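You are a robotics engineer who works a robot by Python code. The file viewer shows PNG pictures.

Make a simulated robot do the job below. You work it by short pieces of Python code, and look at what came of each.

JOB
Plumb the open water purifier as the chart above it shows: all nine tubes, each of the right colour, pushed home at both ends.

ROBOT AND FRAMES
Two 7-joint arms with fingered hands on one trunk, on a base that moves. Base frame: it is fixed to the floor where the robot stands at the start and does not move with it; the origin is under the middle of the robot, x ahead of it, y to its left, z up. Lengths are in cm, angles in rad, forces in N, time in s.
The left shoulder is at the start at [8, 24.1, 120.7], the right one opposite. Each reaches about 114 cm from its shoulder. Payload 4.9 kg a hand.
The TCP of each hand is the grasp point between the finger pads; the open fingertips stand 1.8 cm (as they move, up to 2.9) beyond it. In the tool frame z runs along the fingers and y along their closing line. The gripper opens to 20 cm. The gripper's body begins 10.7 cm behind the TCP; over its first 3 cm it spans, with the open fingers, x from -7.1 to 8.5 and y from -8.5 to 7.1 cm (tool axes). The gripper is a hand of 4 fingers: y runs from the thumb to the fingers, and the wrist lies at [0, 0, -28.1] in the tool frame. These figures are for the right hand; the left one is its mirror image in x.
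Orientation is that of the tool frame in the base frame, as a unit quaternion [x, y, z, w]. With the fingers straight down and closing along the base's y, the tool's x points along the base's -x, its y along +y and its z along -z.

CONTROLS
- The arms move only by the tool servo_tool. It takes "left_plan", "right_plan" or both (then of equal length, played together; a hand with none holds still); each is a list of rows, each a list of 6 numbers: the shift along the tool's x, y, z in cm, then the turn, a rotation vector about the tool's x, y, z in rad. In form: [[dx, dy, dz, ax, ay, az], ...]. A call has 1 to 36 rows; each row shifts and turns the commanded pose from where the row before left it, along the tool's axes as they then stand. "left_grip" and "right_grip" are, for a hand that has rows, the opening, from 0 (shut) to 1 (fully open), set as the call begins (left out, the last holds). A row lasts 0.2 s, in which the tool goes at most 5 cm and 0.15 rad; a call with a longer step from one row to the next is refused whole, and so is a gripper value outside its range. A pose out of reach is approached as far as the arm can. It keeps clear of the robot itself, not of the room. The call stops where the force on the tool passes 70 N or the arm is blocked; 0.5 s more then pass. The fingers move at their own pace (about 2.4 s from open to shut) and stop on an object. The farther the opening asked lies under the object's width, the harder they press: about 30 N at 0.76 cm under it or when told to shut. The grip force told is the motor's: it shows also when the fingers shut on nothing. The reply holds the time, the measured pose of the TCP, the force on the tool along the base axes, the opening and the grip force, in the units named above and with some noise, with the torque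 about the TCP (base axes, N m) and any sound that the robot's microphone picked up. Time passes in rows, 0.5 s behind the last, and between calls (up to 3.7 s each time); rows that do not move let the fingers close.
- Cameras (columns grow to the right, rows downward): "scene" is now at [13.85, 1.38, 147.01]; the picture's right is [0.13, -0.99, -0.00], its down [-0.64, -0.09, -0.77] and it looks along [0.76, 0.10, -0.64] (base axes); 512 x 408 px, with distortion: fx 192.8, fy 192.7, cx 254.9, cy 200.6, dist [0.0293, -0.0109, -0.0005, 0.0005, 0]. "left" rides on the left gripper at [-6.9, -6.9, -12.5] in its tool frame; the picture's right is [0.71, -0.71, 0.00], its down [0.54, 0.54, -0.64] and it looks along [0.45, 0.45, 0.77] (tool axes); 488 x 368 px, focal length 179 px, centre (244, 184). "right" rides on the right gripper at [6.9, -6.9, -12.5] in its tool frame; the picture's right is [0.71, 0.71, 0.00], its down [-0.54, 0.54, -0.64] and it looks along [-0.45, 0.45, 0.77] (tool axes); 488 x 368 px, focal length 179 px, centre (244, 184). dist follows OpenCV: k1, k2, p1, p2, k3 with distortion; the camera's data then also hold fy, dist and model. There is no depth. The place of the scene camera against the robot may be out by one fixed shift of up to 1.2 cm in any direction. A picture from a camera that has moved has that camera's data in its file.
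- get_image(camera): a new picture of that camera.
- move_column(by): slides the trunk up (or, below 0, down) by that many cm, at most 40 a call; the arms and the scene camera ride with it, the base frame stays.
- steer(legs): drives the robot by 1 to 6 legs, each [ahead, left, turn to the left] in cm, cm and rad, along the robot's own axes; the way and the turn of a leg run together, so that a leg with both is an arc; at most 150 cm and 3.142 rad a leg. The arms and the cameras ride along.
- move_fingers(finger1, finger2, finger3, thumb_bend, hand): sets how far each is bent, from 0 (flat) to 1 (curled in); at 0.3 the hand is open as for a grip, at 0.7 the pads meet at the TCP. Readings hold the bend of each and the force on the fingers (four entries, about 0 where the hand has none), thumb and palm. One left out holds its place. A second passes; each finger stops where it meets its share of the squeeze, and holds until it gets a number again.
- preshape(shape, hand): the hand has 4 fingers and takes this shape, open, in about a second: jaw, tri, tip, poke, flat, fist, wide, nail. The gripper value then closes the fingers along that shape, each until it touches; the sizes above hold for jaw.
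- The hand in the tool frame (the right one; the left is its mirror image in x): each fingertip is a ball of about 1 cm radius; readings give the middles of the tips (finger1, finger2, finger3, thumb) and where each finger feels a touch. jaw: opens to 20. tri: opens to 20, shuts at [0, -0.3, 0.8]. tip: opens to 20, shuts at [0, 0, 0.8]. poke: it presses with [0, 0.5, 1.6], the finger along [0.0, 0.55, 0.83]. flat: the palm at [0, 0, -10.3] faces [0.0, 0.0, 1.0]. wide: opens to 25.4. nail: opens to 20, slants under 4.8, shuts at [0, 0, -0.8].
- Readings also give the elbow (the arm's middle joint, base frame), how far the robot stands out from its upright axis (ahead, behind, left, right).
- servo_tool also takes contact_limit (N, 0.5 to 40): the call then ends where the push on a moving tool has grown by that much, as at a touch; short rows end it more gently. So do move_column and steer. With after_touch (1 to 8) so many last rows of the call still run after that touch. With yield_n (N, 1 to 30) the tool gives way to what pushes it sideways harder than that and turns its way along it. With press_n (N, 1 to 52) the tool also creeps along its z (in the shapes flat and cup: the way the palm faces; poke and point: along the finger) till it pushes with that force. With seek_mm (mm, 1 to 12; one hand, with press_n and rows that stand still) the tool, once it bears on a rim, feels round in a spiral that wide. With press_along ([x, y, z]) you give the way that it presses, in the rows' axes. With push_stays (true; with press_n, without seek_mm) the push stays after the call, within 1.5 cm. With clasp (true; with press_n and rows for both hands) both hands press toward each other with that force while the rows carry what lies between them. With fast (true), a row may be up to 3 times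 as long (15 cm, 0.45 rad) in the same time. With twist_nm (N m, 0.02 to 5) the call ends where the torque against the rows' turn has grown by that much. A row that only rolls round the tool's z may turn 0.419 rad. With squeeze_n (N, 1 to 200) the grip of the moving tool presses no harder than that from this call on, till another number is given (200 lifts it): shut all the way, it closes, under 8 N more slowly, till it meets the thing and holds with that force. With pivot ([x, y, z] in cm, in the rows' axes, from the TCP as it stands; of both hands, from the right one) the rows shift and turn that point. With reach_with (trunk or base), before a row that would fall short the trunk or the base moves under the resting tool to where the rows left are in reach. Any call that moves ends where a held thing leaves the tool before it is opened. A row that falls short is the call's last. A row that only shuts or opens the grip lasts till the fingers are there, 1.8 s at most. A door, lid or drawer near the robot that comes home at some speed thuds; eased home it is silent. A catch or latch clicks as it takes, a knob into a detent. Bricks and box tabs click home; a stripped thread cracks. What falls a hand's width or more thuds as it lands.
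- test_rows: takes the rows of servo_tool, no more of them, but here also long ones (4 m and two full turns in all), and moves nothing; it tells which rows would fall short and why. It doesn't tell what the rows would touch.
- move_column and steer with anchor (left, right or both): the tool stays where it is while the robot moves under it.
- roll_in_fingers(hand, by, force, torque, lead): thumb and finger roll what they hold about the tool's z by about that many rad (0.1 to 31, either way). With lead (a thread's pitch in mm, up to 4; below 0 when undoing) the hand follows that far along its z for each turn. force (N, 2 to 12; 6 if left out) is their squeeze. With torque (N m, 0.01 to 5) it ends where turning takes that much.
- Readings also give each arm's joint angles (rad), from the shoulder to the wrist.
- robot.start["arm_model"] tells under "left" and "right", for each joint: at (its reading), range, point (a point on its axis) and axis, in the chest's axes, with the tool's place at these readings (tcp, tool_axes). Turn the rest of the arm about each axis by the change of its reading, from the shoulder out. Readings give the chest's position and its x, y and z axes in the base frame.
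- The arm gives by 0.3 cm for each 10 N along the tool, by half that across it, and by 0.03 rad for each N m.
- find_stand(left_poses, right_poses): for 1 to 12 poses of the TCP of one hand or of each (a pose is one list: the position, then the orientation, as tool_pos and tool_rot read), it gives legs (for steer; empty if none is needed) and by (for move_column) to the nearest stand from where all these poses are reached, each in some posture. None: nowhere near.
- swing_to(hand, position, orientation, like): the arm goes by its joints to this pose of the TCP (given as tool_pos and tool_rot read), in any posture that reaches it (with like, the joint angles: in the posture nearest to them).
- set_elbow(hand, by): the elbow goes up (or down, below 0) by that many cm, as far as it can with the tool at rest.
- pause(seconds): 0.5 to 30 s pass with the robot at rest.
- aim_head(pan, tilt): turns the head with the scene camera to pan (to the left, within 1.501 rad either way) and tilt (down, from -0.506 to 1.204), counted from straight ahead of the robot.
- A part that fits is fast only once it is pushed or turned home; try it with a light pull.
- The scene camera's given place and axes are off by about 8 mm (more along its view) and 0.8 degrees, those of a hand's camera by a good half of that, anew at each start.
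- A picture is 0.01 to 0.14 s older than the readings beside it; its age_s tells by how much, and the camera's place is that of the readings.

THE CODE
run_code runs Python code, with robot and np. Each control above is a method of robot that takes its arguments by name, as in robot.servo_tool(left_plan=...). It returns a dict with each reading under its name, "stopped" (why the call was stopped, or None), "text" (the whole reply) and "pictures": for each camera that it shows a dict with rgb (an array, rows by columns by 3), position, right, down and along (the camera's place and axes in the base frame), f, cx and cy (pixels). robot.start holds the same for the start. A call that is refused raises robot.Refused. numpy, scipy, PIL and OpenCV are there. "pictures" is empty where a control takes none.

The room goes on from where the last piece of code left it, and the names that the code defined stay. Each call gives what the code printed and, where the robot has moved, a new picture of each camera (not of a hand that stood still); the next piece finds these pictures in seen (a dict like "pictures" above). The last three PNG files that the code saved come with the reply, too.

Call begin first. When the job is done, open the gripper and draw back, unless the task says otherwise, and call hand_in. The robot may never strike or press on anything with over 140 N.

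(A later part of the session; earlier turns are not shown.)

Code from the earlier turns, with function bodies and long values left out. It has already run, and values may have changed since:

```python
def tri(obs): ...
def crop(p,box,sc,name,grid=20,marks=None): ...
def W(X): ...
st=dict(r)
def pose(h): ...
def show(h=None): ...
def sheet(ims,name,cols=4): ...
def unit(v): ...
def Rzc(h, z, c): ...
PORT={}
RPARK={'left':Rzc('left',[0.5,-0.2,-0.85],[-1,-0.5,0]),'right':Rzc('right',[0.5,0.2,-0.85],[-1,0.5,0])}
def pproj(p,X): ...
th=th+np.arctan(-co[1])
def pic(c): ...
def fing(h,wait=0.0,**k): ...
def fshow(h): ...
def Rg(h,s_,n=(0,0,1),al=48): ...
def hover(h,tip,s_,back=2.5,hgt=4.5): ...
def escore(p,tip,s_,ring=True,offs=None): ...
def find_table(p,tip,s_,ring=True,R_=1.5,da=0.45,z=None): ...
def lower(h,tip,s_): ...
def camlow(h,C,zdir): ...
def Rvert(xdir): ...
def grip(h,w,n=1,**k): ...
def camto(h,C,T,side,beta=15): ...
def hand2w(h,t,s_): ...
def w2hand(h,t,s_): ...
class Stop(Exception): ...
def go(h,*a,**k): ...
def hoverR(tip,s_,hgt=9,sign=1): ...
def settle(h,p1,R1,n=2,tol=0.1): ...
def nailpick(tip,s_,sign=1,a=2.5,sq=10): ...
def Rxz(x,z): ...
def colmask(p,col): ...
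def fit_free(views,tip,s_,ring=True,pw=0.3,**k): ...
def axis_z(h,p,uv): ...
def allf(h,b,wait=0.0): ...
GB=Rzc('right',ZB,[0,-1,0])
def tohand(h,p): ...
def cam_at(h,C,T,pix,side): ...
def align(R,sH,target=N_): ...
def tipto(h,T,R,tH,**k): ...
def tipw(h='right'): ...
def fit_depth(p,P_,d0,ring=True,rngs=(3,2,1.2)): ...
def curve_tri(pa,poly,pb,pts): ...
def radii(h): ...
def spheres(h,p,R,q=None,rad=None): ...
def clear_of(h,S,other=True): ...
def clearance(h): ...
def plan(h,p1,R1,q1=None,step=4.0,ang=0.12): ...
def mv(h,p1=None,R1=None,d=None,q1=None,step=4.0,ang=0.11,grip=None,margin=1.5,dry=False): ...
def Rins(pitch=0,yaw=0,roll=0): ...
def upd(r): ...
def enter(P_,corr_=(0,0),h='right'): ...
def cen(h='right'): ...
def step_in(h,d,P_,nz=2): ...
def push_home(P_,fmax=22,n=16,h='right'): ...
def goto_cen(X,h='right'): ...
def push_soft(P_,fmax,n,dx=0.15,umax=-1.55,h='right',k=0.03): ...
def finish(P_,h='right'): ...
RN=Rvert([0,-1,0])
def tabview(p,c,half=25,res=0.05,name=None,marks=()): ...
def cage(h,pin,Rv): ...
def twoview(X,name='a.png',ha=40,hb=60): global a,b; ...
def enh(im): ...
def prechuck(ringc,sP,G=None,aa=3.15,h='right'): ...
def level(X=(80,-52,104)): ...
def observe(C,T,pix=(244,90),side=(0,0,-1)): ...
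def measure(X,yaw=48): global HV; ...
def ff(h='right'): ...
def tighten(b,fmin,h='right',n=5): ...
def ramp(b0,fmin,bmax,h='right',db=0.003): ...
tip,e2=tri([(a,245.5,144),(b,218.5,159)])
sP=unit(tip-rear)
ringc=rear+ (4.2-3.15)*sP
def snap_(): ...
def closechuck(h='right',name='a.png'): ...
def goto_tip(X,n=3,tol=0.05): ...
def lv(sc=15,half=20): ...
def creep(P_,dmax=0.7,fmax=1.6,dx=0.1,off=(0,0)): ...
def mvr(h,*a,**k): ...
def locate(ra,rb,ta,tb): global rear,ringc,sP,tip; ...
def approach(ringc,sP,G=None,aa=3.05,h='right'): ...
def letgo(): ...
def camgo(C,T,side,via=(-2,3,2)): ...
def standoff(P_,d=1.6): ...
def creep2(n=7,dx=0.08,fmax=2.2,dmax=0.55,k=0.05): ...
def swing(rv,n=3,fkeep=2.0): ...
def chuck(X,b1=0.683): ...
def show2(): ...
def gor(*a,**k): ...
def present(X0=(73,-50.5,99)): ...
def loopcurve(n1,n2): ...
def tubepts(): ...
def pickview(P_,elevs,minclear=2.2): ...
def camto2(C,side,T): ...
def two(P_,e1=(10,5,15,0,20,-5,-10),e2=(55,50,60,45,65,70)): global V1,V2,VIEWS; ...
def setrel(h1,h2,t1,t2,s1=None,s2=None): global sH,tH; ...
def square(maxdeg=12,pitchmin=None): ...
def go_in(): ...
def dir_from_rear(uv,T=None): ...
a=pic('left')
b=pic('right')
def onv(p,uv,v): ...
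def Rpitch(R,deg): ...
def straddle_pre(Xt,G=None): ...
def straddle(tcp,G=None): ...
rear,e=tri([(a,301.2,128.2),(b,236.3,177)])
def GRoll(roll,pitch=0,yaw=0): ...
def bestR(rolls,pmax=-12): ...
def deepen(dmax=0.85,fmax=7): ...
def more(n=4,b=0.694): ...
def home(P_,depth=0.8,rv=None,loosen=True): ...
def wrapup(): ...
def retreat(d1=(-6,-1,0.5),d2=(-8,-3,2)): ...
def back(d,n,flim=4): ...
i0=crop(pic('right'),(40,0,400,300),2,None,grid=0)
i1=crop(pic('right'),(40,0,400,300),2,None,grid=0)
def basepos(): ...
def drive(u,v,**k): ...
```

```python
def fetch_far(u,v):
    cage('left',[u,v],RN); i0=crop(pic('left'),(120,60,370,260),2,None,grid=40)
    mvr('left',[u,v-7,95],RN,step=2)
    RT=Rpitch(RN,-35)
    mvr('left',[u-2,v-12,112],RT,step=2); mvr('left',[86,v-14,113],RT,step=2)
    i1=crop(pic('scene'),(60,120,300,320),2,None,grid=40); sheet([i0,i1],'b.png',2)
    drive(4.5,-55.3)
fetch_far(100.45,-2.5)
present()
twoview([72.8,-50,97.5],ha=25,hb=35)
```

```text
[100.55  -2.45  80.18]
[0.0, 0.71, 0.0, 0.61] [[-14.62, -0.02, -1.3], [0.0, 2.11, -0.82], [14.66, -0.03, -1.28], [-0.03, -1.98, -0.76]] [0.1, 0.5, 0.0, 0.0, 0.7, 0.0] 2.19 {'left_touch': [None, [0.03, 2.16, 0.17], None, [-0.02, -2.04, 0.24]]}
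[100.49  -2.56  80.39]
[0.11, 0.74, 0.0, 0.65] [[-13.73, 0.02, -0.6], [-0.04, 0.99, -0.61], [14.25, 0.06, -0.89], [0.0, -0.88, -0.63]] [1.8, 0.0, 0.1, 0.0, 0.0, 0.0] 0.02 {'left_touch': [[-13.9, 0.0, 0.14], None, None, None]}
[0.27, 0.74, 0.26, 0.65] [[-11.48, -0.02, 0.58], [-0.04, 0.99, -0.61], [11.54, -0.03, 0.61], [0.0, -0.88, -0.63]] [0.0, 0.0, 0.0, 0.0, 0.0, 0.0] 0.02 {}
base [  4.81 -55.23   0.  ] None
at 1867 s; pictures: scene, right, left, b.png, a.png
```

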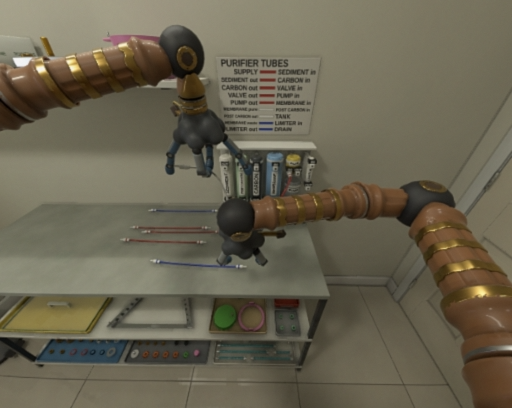

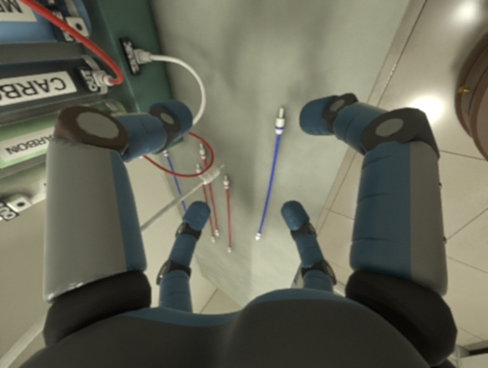

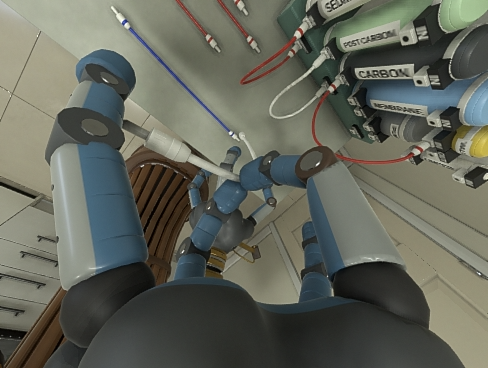

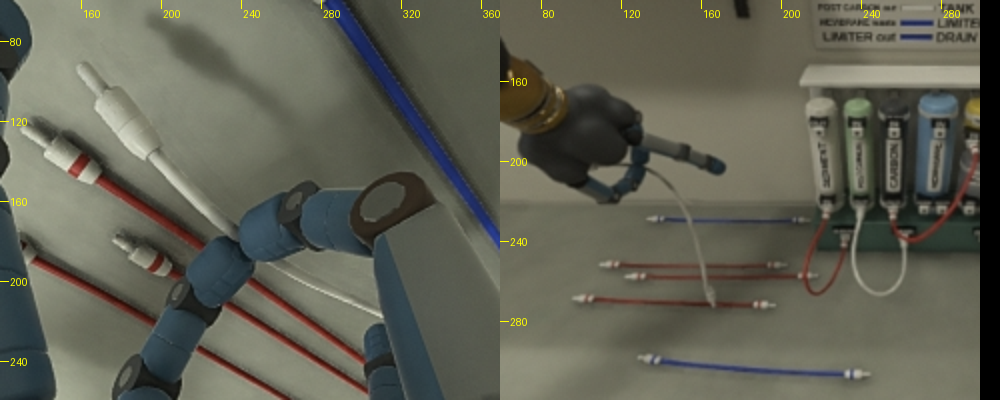

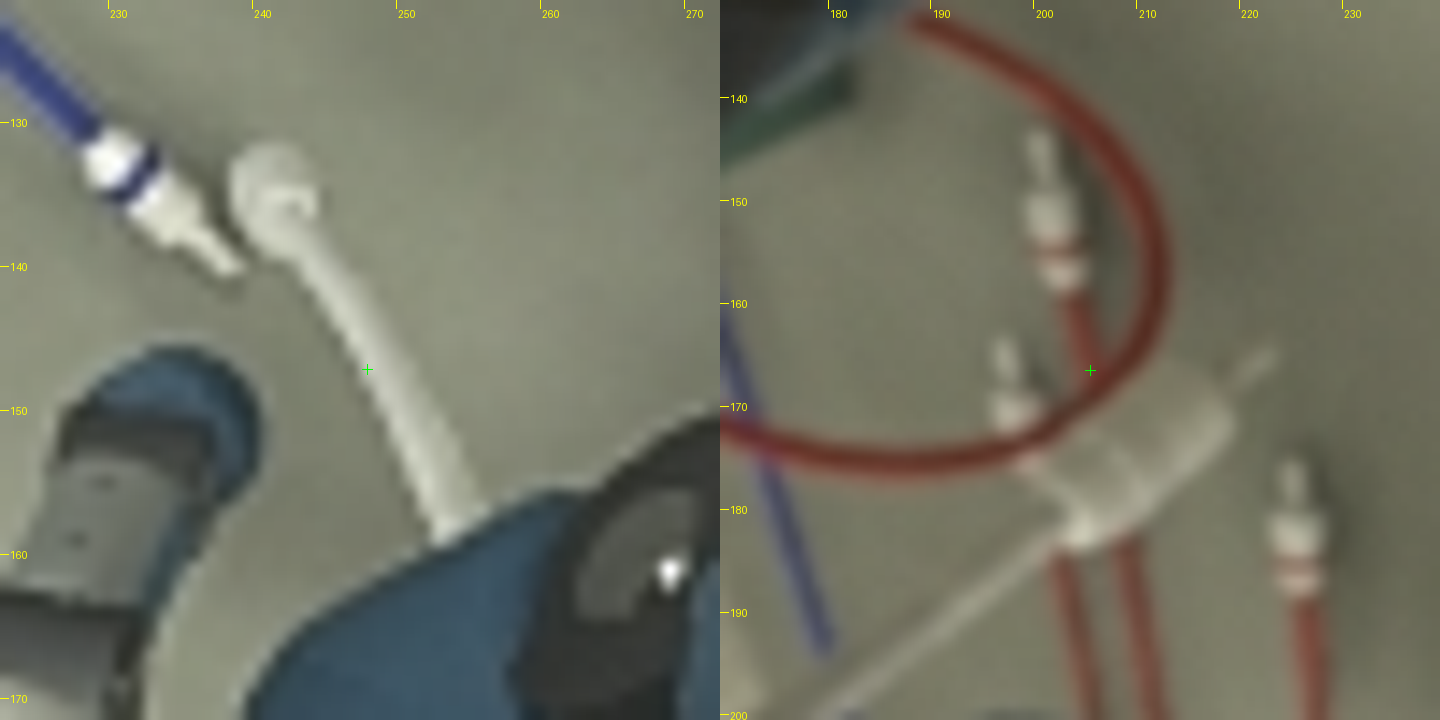

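```python
locate((242.5,136.3),(201,180.3),(240.7,133.5),(223,164.7))
if sP[2]<-0.9 and abs(np.linalg.norm(rear-tip)-4.1)<0.6: approach(ringc,sP,aa=3.1)
```

```text
[ 73.87 -47.33  97.56] [array([ 0.7, -0.1]), array([0.9, 0.8])] [ 73.6  -47.68  93.46] [array([-0.2,  0. ]), array([-0.2, -0.2])] 4.119761048831026
[-0.07 -0.08 -0.99] [ 73.8  -47.42  96.51]
[ 73.78 -47.38  96.47]
at 1872 s; pictures: scene, right, b.png, a.png
```

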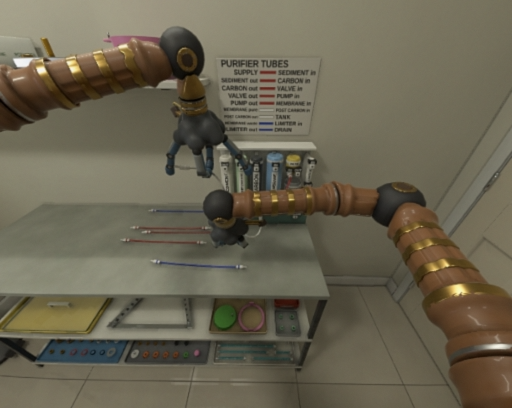

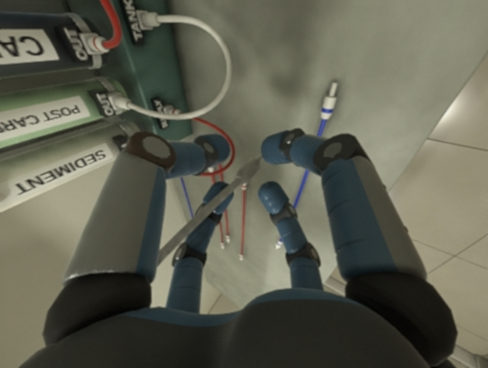

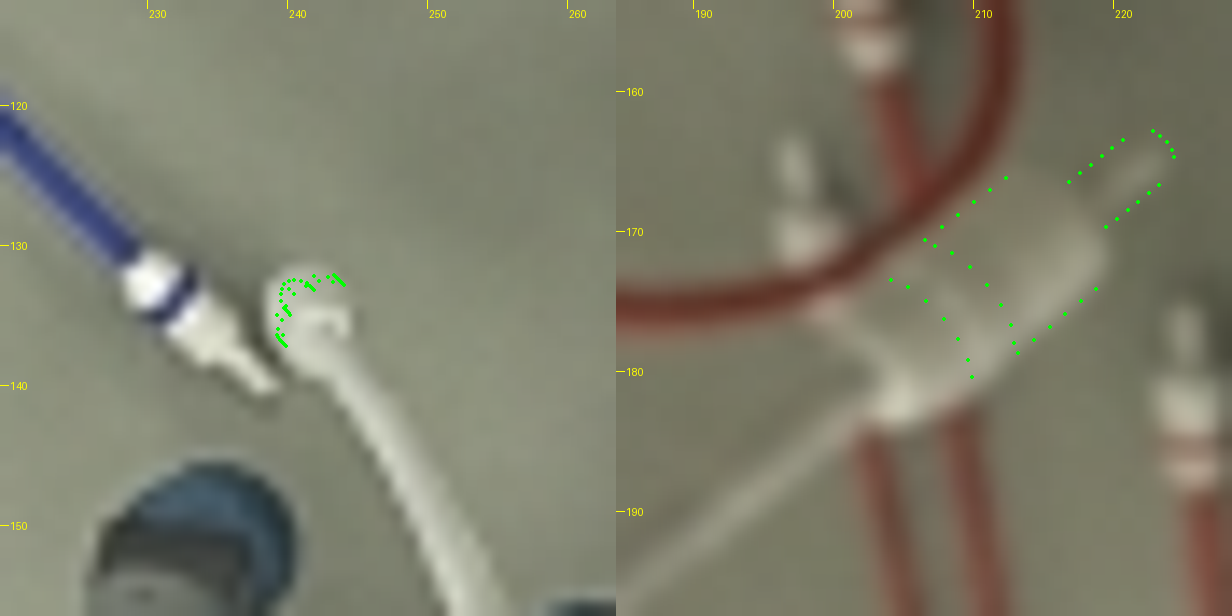

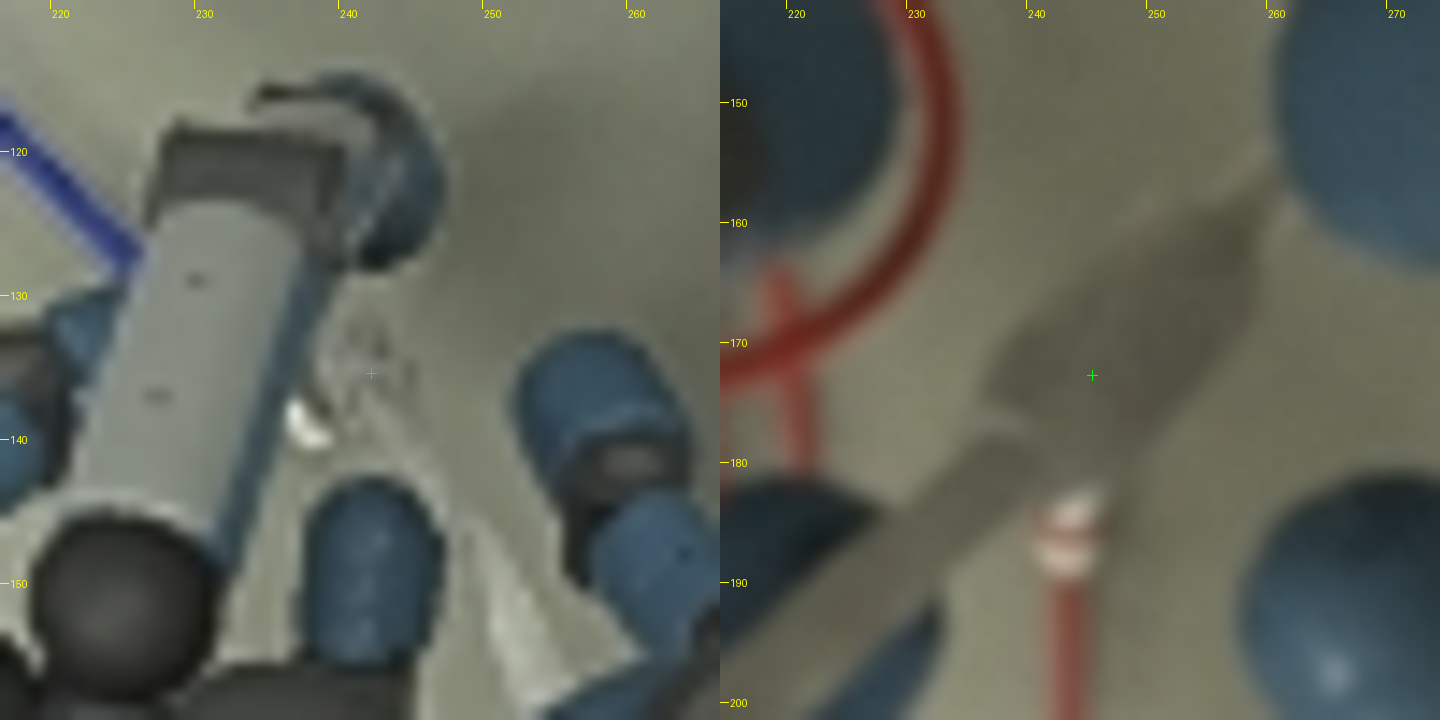

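```python
rear,e=tri([(a,242.5,136.7),(b,238.7,180)]); X=rear+1.1*sP; print(rear,e,X-cen())
chuck(X if np.linalg.norm(X-cen())>0.2 else cen())
```

```text
[ 73.74 -47.28  97.6 ] [array([ 0.2, -0.1]), array([0.4, 0.3])] [-0.12  0.01  0.04]
[4.9 3.9 4.7 4.8] [1.54 1.51 1.5  1.51] [[0.76, -0.01, 0.93], [0.17, 0.81, 0.97], [-0.78, -0.19, 0.52], [-0.1, -0.79, 0.61]]
[4.9 3.9 4.7 4.7] [1.54 1.51 1.5  1.51] [[0.68, 0.03, 1.06], [0.06, 0.75, 1.03], [-0.79, -0.07, 0.52], [-0.11, -0.78, 0.59]]
at 1879 s; pictures: scene, right, a.png
```

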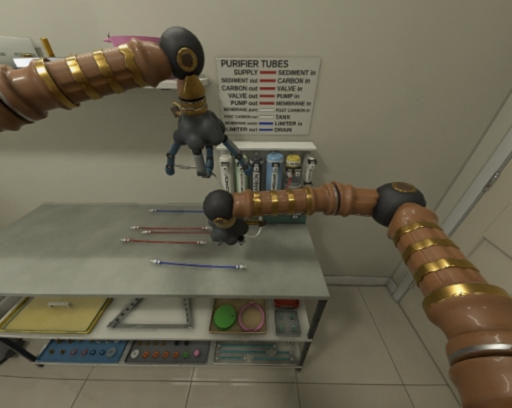

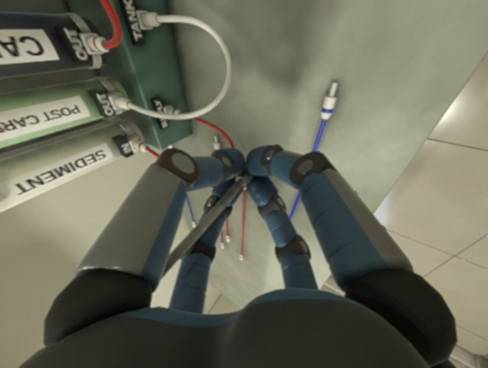

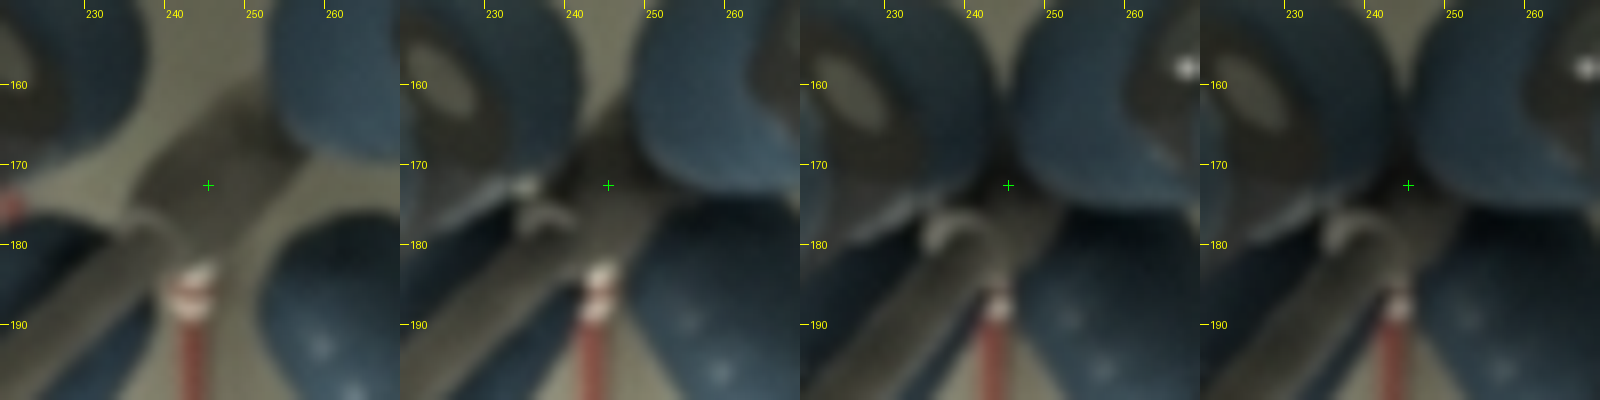

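```python
def guess_tip():
    T=np.array(st['right_touch']) if all(t is not None for t in st['right_touch']) else None
    return T
letgo(); level((78,-54,112))
P_=np.array(PORT['pc_in']); tH=np.array([0.7,0.6,3.85]); sH=unit(tH-[0,0,0.85]); GA_=Rins(0,0,0)
standoff(P_,1.8)
two(P_)
```

```text
[0.68, 0.68, 0.68, 0.67] [[1.54, 0.03, 0.85], [-0.05, 1.51, 0.82], [-1.55, -0.08, 0.84], [-0.05, -1.51, 0.69]] [4.8, 4.1, 4.5, 0.1, 4.8, 0.1] 0.57 {'right_touch': [[0.71, 0.02, 0.96], [-0.03, 0.85, 0.96], [-0.85, 0.02, 0.48], [-0.09, -0.79, 0.6]]}
[0.68, 0.68, 0.68, 0.67] [[1.54, 0.03, 0.85], [-0.05, 1.51, 0.82], [-1.55, -0.08, 0.84], [-0.05, -1.51, 0.69]] [4.6, 4.2, 4.4, 0.0, 4.6, 0.0] 0.62 {'right_touch': [[0.68, 0.06, 0.99], [-0.04, 0.77, 0.9], [-0.8, 0.06, 0.63], [-0.08, -0.81, 0.5]]}
[-1.76  0.14 -0.07] [4.3 4.5 4.2 4.3]
view (10, 20, 26, 0, 9) [ 93.28 -40.05 121.21]
view (55, 24, 26, 0, 9) [ 92.55 -49.12 125.11]
[0.68, 0.68, 0.68, 0.67] [[1.43, -0.02, 0.77], [-0.05, 1.51, 0.82], [-1.57, -0.22, 0.74], [-0.05, -1.51, 0.69]] [4.2, 4.4, 4.3, 0.0, 3.9, 0.1] 0.51 {'right_touch': [[0.7, -0.02, 0.88], [0.02, 0.68, 0.95], [-0.86, -0.11, 0.66], [-0.12, -0.64, 0.59]]}
at 1912 s; pictures: scene, right, left, a.png
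```

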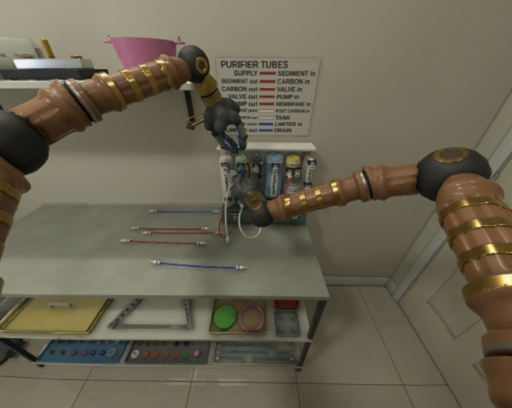

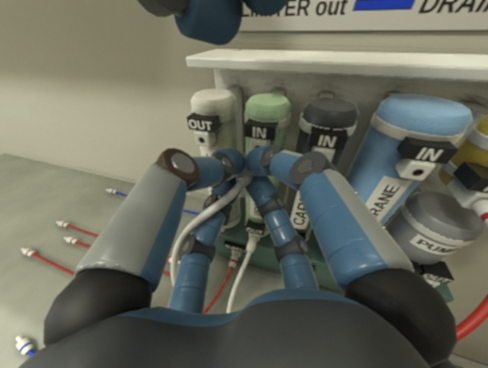

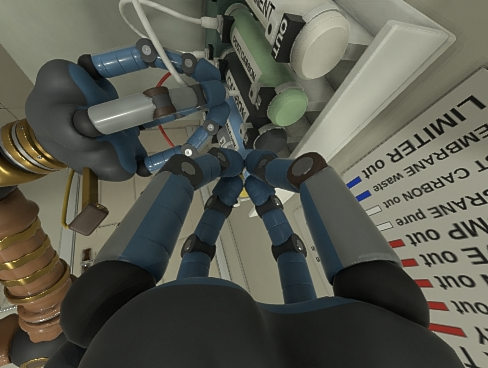

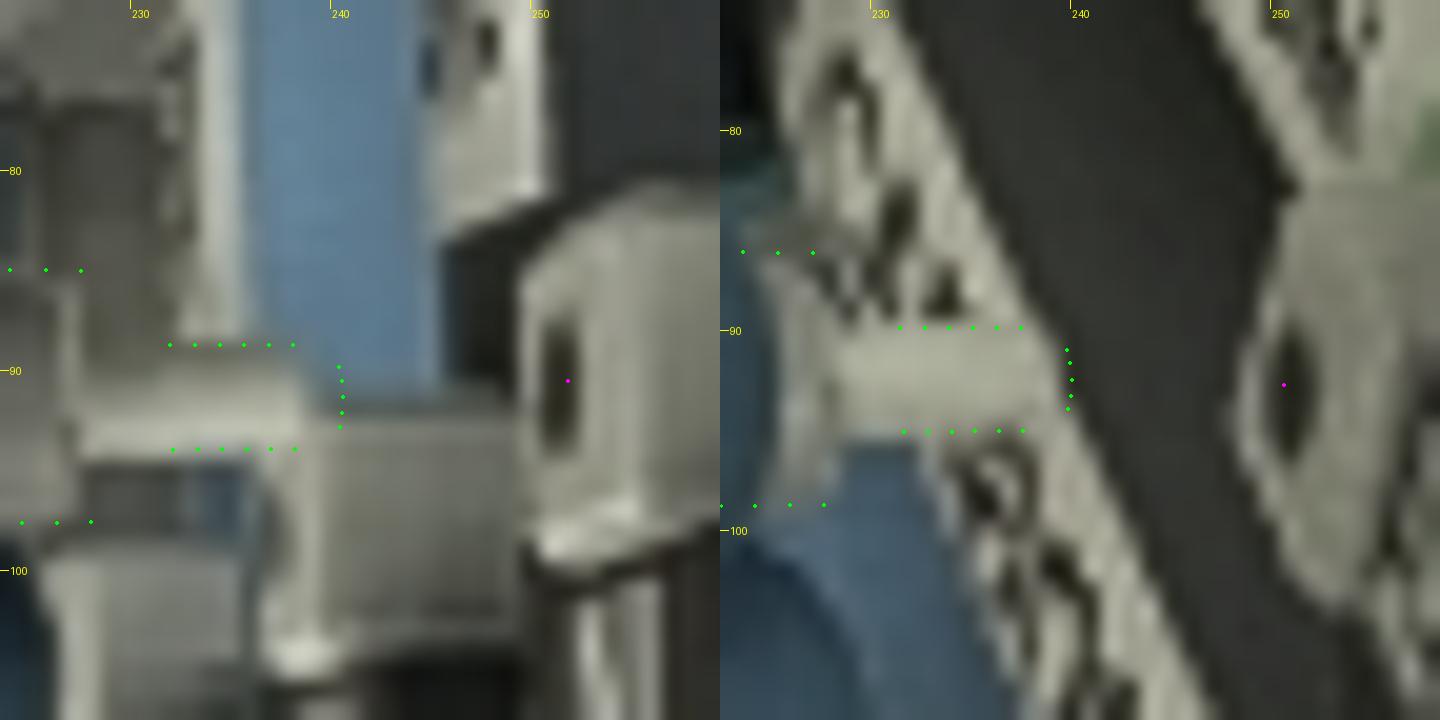

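```python
setrel((251.4,90.8),(251,93.2),(238.0,91.3),(237.7,92.2),(226.7,91.6),(227.3,92.7))
square(); go_in()
```

```text
hole [-0.01 -0.05  0.04] [array([0.3, 0.1]), array([-0.4,  0. ])] tip-hole [-1.9   0.21  0.09] [array([0.2, 0. ]), array([-0.2,  0. ])] model [-1.64  0.12  0.12]
dir [ 1.    0.03 -0.02] [array([0.5, 0.1]), array([-0.5,  0. ])] by centre [ 1.    0.03 -0.02]
[0.56 0.51 3.63] [0.19 0.18 0.96] [ 1.    0.03 -0.02]
tip [-0.64  0.03  0.1 ]
[-0.52 -0.16  0.1 ] [-0.06  0.23 -0.12] [4.2 4.4 4.3 3.9]
[-0.24 -0.06 -0.11] [-0.15 -0.14 -0.38] [4.2 4.4 4.3 4. ]
[-0.24 -0.06 -0.11] [-0.01 -0.18 -0.2 ] [4.1 4.4 4.3 4. ]
[-0.21  0.03 -0.  ] [-0.57  0.06 -0.13] [4.2 4.5 4.3 3.9]
[0.   0.01 0.07] [-0.5  -0.21  0.09] [4.2 4.4 4.3 3.8]
[ 0.03  0.09 -0.02] [-0.2  -0.04 -0.59] [4.1 4.8 4.4 3.9]
[ 0.03  0.09 -0.01] [-0.22 -0.52 -0.85] [4.1 4.8 4.5 4.1]
[ 0.23 -0.01  0.05] [-0.97 -0.05 -0.74] [4.2 4.8 4.6 4.1]
[ 0.33 -0.13 -0.09] [-1.16  0.01  0.07] [4.6 4.4 4.4 4.3]
[ 0.37 -0.1  -0.09] [-1.98 -0.38  0.06] [4.9 4.4 4.5 4.3]
at 1923 s; pictures: scene, right, a.png
```

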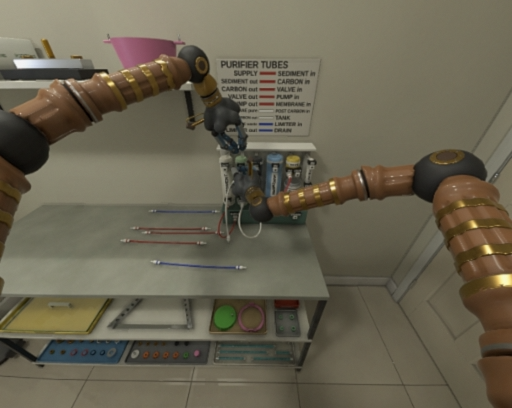

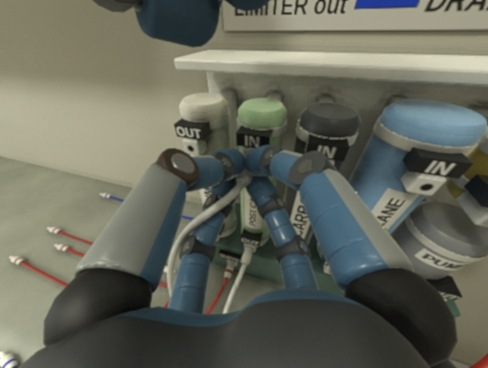

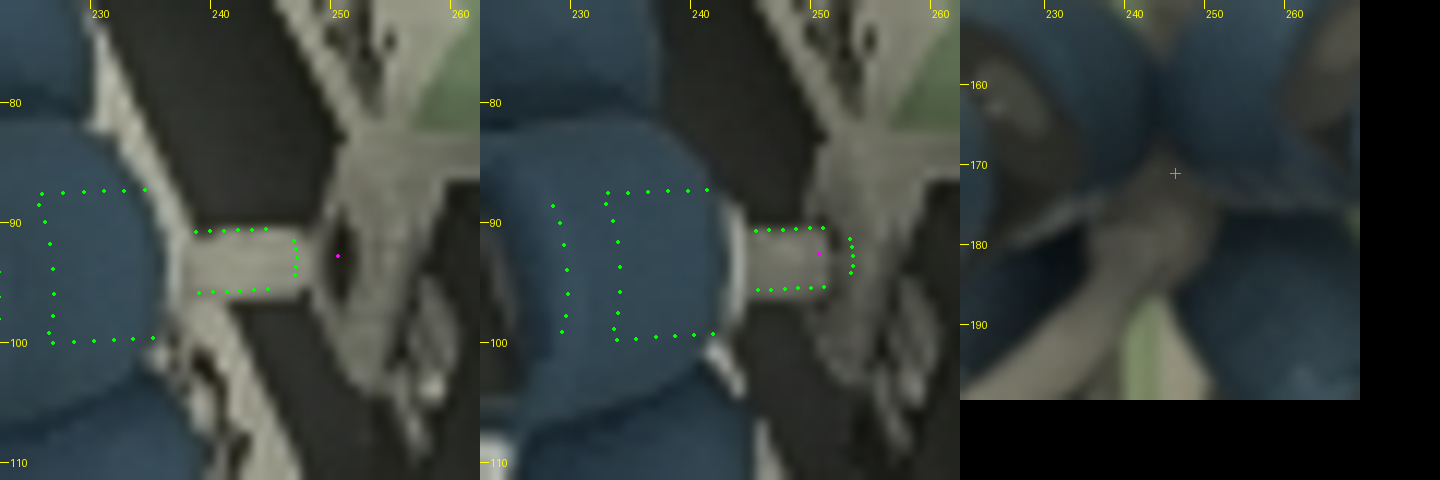

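```python
dp=more(5,0.696); print(cen()-P_)
```

```text
[3.2 4.5 3.3 4. ] [1.41 1.47 1.49 1.51]
[ 0.51 -0.05 -0.01] [-0.75 -0.73 -1.55] [ 4.3 10.6  4.9  8.1]
[ 0.64 -0.11  0.  ] [ 0.45 -0.42  0.8 ] [0.7 3.  2.8 0.1]
[ 0.66 -0.12 -0.03] [-0.39  0.04 -0.11] [0.7 3.4 0.  3.6]
[ 0.62 -0.05  0.04] [-2.73  0.08 -0.96] [0.  5.4 0.1 6.3]
[ 0.69 -0.05  0.06] [-3.13 -0.24 -0.13] [0.  5.5 0.  6.8]
fit 11.418591521507086 0.1
[-2.19 -0.15  0.1 ]
at 1932 s; pictures: scene, right, a.png
```

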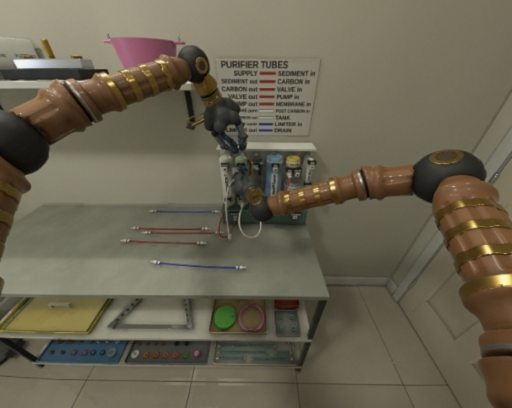

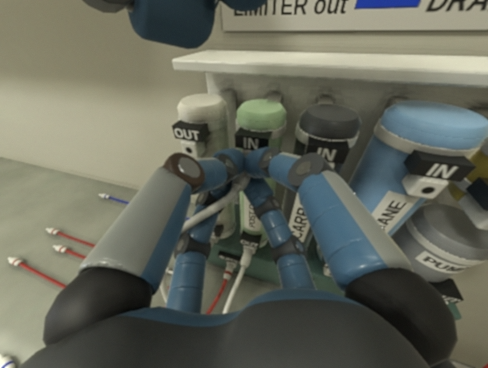

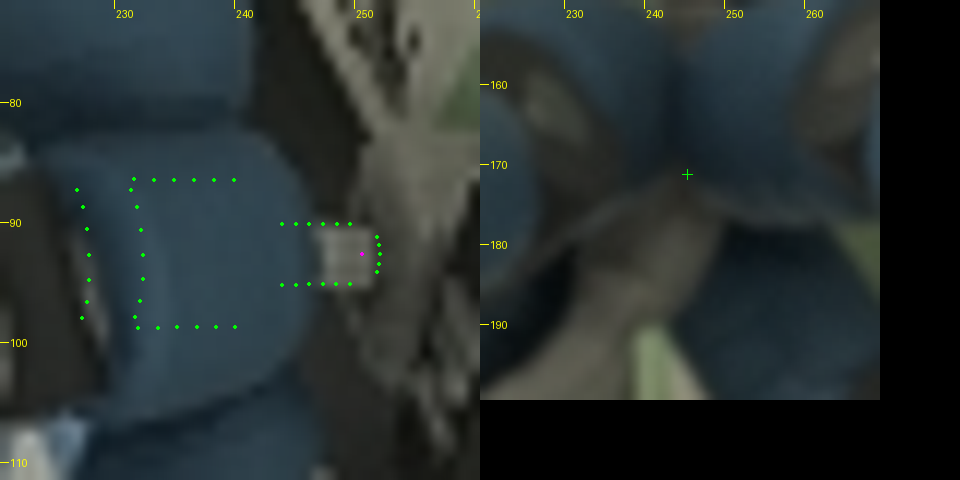

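```python
fshow('right')
fing('right',0.6,f1=0.70,f3=0.70); fshow('right'); print(W(st['right_mean force']))
sheet([lv(sc=12),snap_()],'a.png',2)
```

```text
[0.69, 0.67, 0.67, 0.69] [[1.17, -0.04, 0.68], [-0.63, 1.49, 0.86], [-1.65, -1.21, 0.87], [-0.02, -1.33, 0.89]] [0.0, 5.5, 0.0, 0.1, 6.8, 0.0] 0.33 {'right_touch': [None, [-0.48, 0.79, 0.98], None, [-0.26, -0.76, 0.86]]}
[0.69, 0.67, 0.65, 0.69] [[1.17, -0.04, 0.86], [-0.44, 1.56, 0.98], [-1.64, 0.37, 1.26], [-0.05, -1.29, 0.92]] [4.3, 5.1, 5.2, 0.0, 4.4, 0.0] 0.28 {'right_touch': [[0.43, 0.0, 1.12], [-0.52, 0.87, 1.01], [-1.0, 0.41, 1.06], [-0.2, -0.61, 0.93]]}
[-2.92  0.14 -0.56]
at 1933 s; pictures: scene, a.png
```

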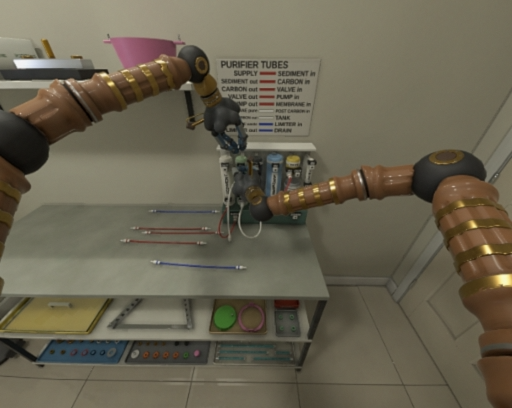

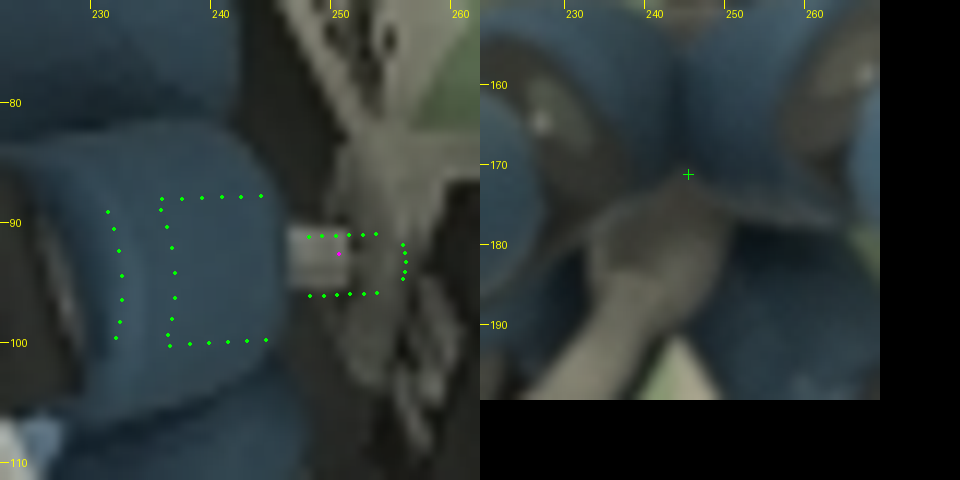

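```python
def resquare(uv,depth=0.3,fk=3.0):
    global tH
    p,R=pose('right'); T=P_+[depth,0,0]; tH=R.T@(T-p); sd=dir_from_rear(uv,T); print('dir',sd,tH)
    if np.hypot(sd[1],sd[2])>0.035: swing(np.cross(sd,[1,0,0]),3,fkeep=fk)
resquare((238.3,187))
d,F=creep2(8,dx=0.1,fmax=6.5,dmax=0.9,k=0.04); print(cen()-P_)
sheet([lv(sc=12),snap_()],'a.png',2)
```

```text
dir [ 1.   -0.    0.08] [0.39 0.47 3.28]
sw [ 0.36 -0.13 -0.23] [-2.13 -0.27 -0.04] [-2.74 -0.52  0.08] [6.4 5.5 5.4 5. ]
sw [ 0.34 -0.05 -0.02] [-2.14 -0.19  0.24] [-2.68 -0.84 -1.3 ] [3.9 6.  5.2 4.3]
[-2.13 -0.15  0.1 ] [-2.33 -0.61  0.57] [6.8, 6.6, 0.0, 3.9]
sw [ 0.43 -0.06 -0.08] [-2.05 -0.19  0.25] [-1.97 -0.79  0.09] [7.  0.1 4.3 0.1]
[-2.06 -0.25  0.16] [-1.56 -0.74  1.48] [2.1, 0.1, 0.1, 5.0]
STOPPED: stopped in row 3 (right hand): the held thing left the tool; the commanded pose is now the measured one
[ 0.57 -0.04 -0.13] [-3.   -0.5   0.99] [0.1 0.  0.1 2.6]
[ 0.55 -0.07 -0.06] [-1.33 -0.47  1.02] [0.  7.4 0.  7.3]
STOPPED: stopped in row 4 (right hand): the held thing left the tool; the commanded pose is now the measured one
[ 0.58 -0.16 -0.03] [-2.87 -0.65  1.35] [0.  0.  0.  1.2]
[ 0.83 -0.01 -0.05] [-1.37 -0.95  0.51] [0.  0.  0.1 4.4]
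[ 0.81 -0.09  0.12] [-1.08 -0.91  0.79] [0.  6.7 0.  8.7]
STOPPED: stopped in row 2 (right hand): the held thing left the tool; the commanded pose is now the measured one
[ 0.84 -0.19  0.11] [ 0.16 -0.7  -0.4 ] [0. 0. 0. 0.]
[ 0.93 -0.32  0.06] [-0.55 -1.27  0.02] [0. 0. 0. 0.]
[-1.55 -0.46  0.38]
at 1948 s; pictures: scene, right, a.png
```

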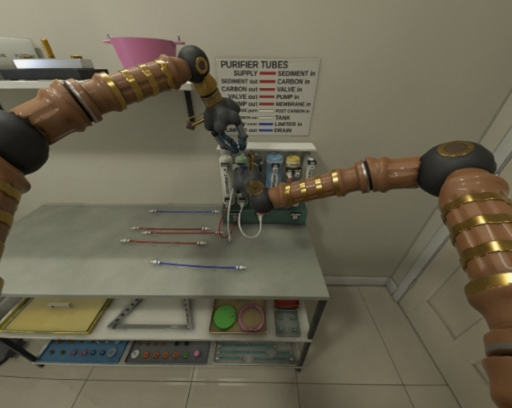

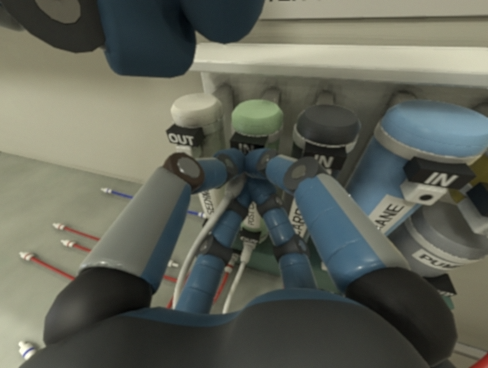

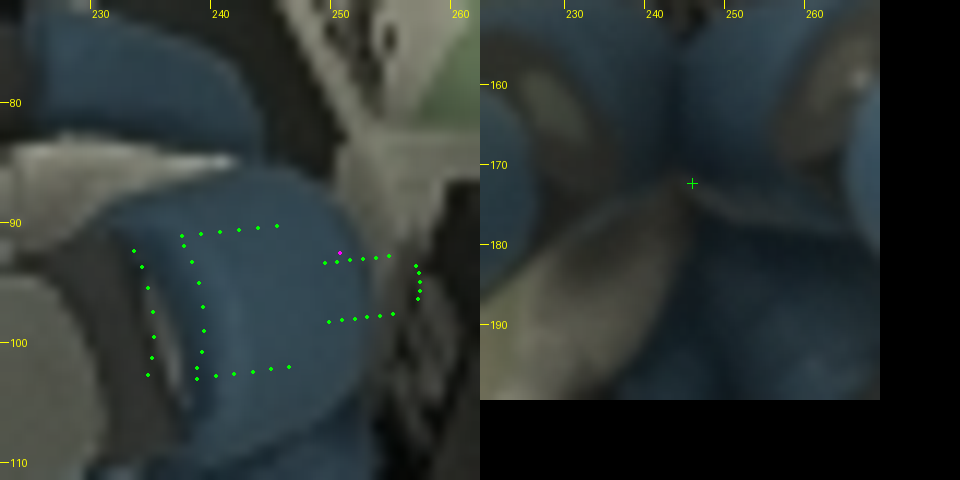

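```python
fshow('right'); a=pic('left'); b=pic('right')
crop(a,(100,0,300,150),5,'a.png',grid=20); crop(b,(140,110,320,320),4,'b.png',grid=20); crop(pic('scene'),(190,130,310,270),6,'c.png',grid=20)
```

```text
[0.69, 0.68, 0.66, 0.69] [[1.1, 0.05, 0.84], [-0.14, 1.36, 0.94], [-1.38, 1.65, 1.14], [-0.04, -1.38, 0.91]] [0.0, 0.0, 0.0, 0.0, 0.0, 0.0] 0.24 {}
at 1948 s; pictures: a.png, b.png, c.png
```

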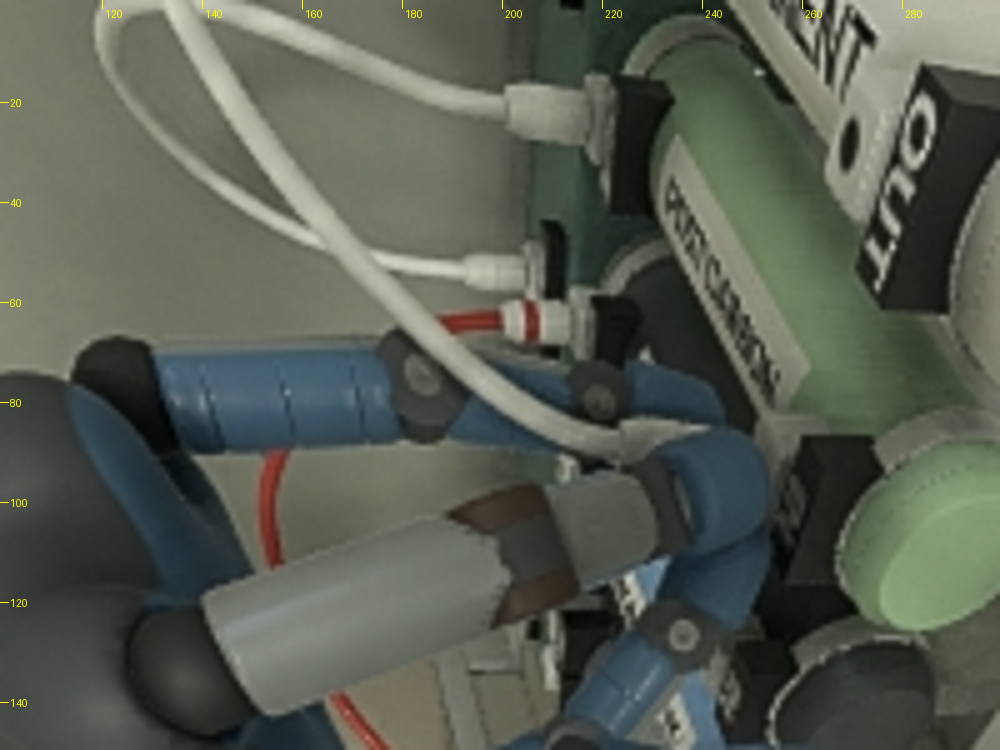

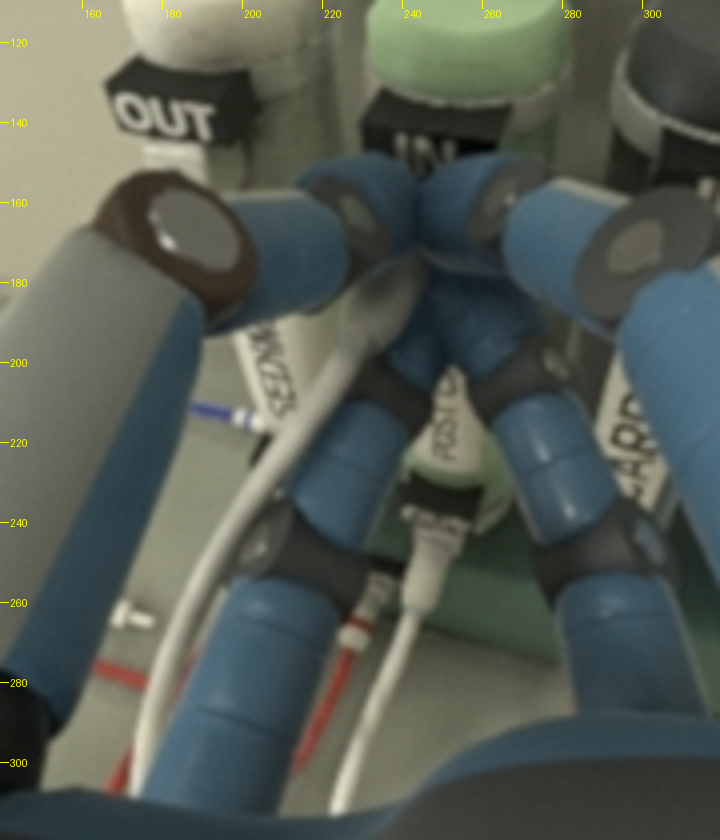

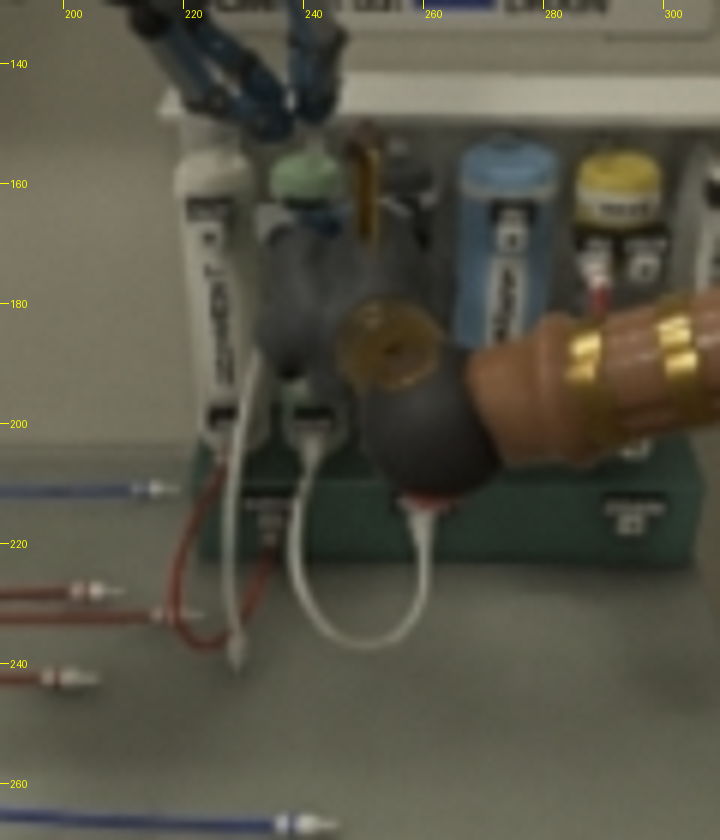

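```python
r_,e=tri([(a,224.5,87.5),(b,227.5,196)]); print(r_-P_,e,np.linalg.norm(r_-P_))
p,R=pose('right'); print([np.round(p+R@np.array(t)-P_,2) for t in st['right_fingertips']], R[:,2])
upd(robot.pause(seconds=0.5)); print(W(st['right_mean force'])); fshow('right')
V1=camto2(*VIEWS[0],P_+[-1,0,0]); crop(V1,(195,55,275,125),10,'a.png',grid=10,marks=pproj(V1,P_)); fshow('right')
```

```text
[-3.72  0.5  -0.47] [array([-1.7, -1.1]), array([ 1.4, -2.3])] 3.778191377045324
[array([-1.24, -1.24,  1.09]), array([-1.32, -1.26, -0.71]), array([-1.44, -0.57, -1.79]), array([-1.68,  0.52,  1.34])] [ 0.95  0.3  -0.1 ]
[-1.16 -1.    0.22]
[0.69, 0.68, 0.66, 0.69] [[1.1, 0.05, 0.84], [-0.14, 1.36, 0.94], [-1.38, 1.65, 1.14], [-0.04, -1.38, 0.91]] [0.0, 0.0, 0.1, 0.0, 0.0, 0.1] 0.24 {}
[0.69, 0.68, 0.66, 0.69] [[1.08, 0.07, 0.83], [-0.14, 1.36, 0.94], [-1.38, 1.65, 1.14], [-0.04, -1.38, 0.91]] [0.0, 0.0, 0.0, 0.1, 0.0, 0.0] 0.29 {}
at 1951 s; pictures: scene, left, a.png
```

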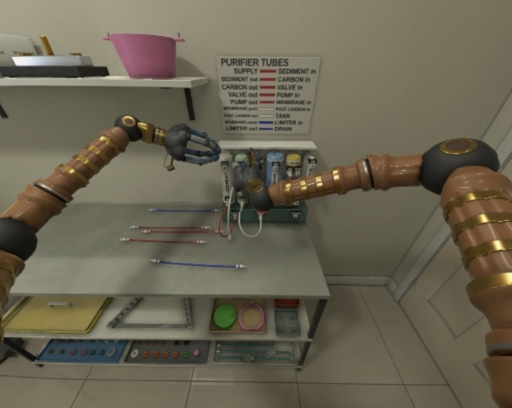

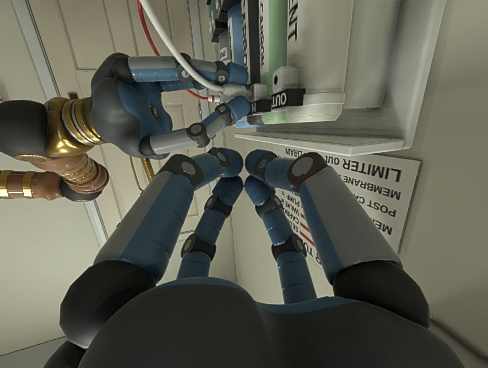

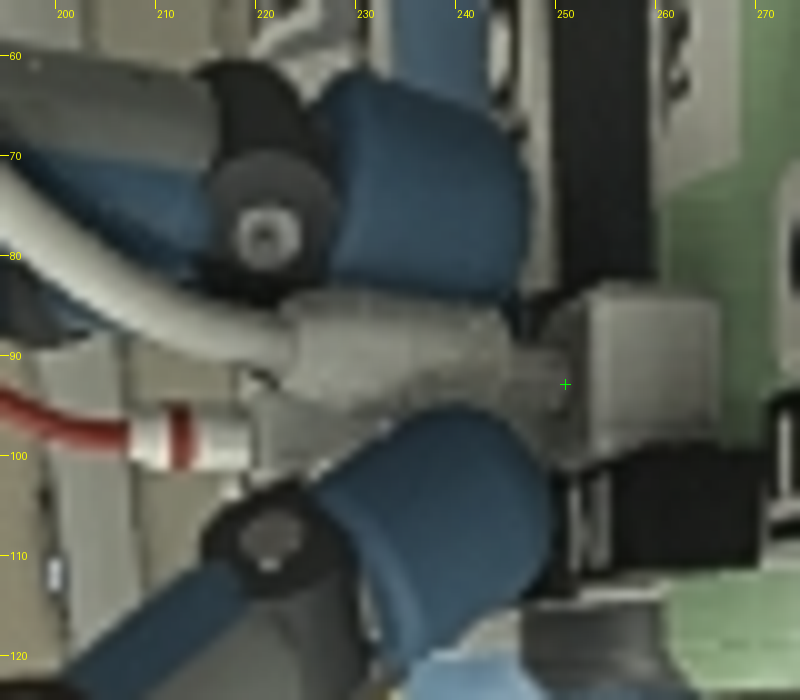

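```python
mvr('left',[80,-28,108],Rzc('left',[0.25,-1,-0.35],[0,0,1]) if False else pose('left')[1],step=2)
a2=pic('left'); crop(a2,(100,0,400,200),3.5,'a.png',grid=20)
print(pose('left'))
```

```text
(array([ 80.06, -28.18, 107.98]), array([[ 0.72, -0.62,  0.3 ],
       [-0.05, -0.48, -0.88],
       [ 0.69,  0.62, -0.37]]))
at 1954 s; pictures: scene, left, a.png
```

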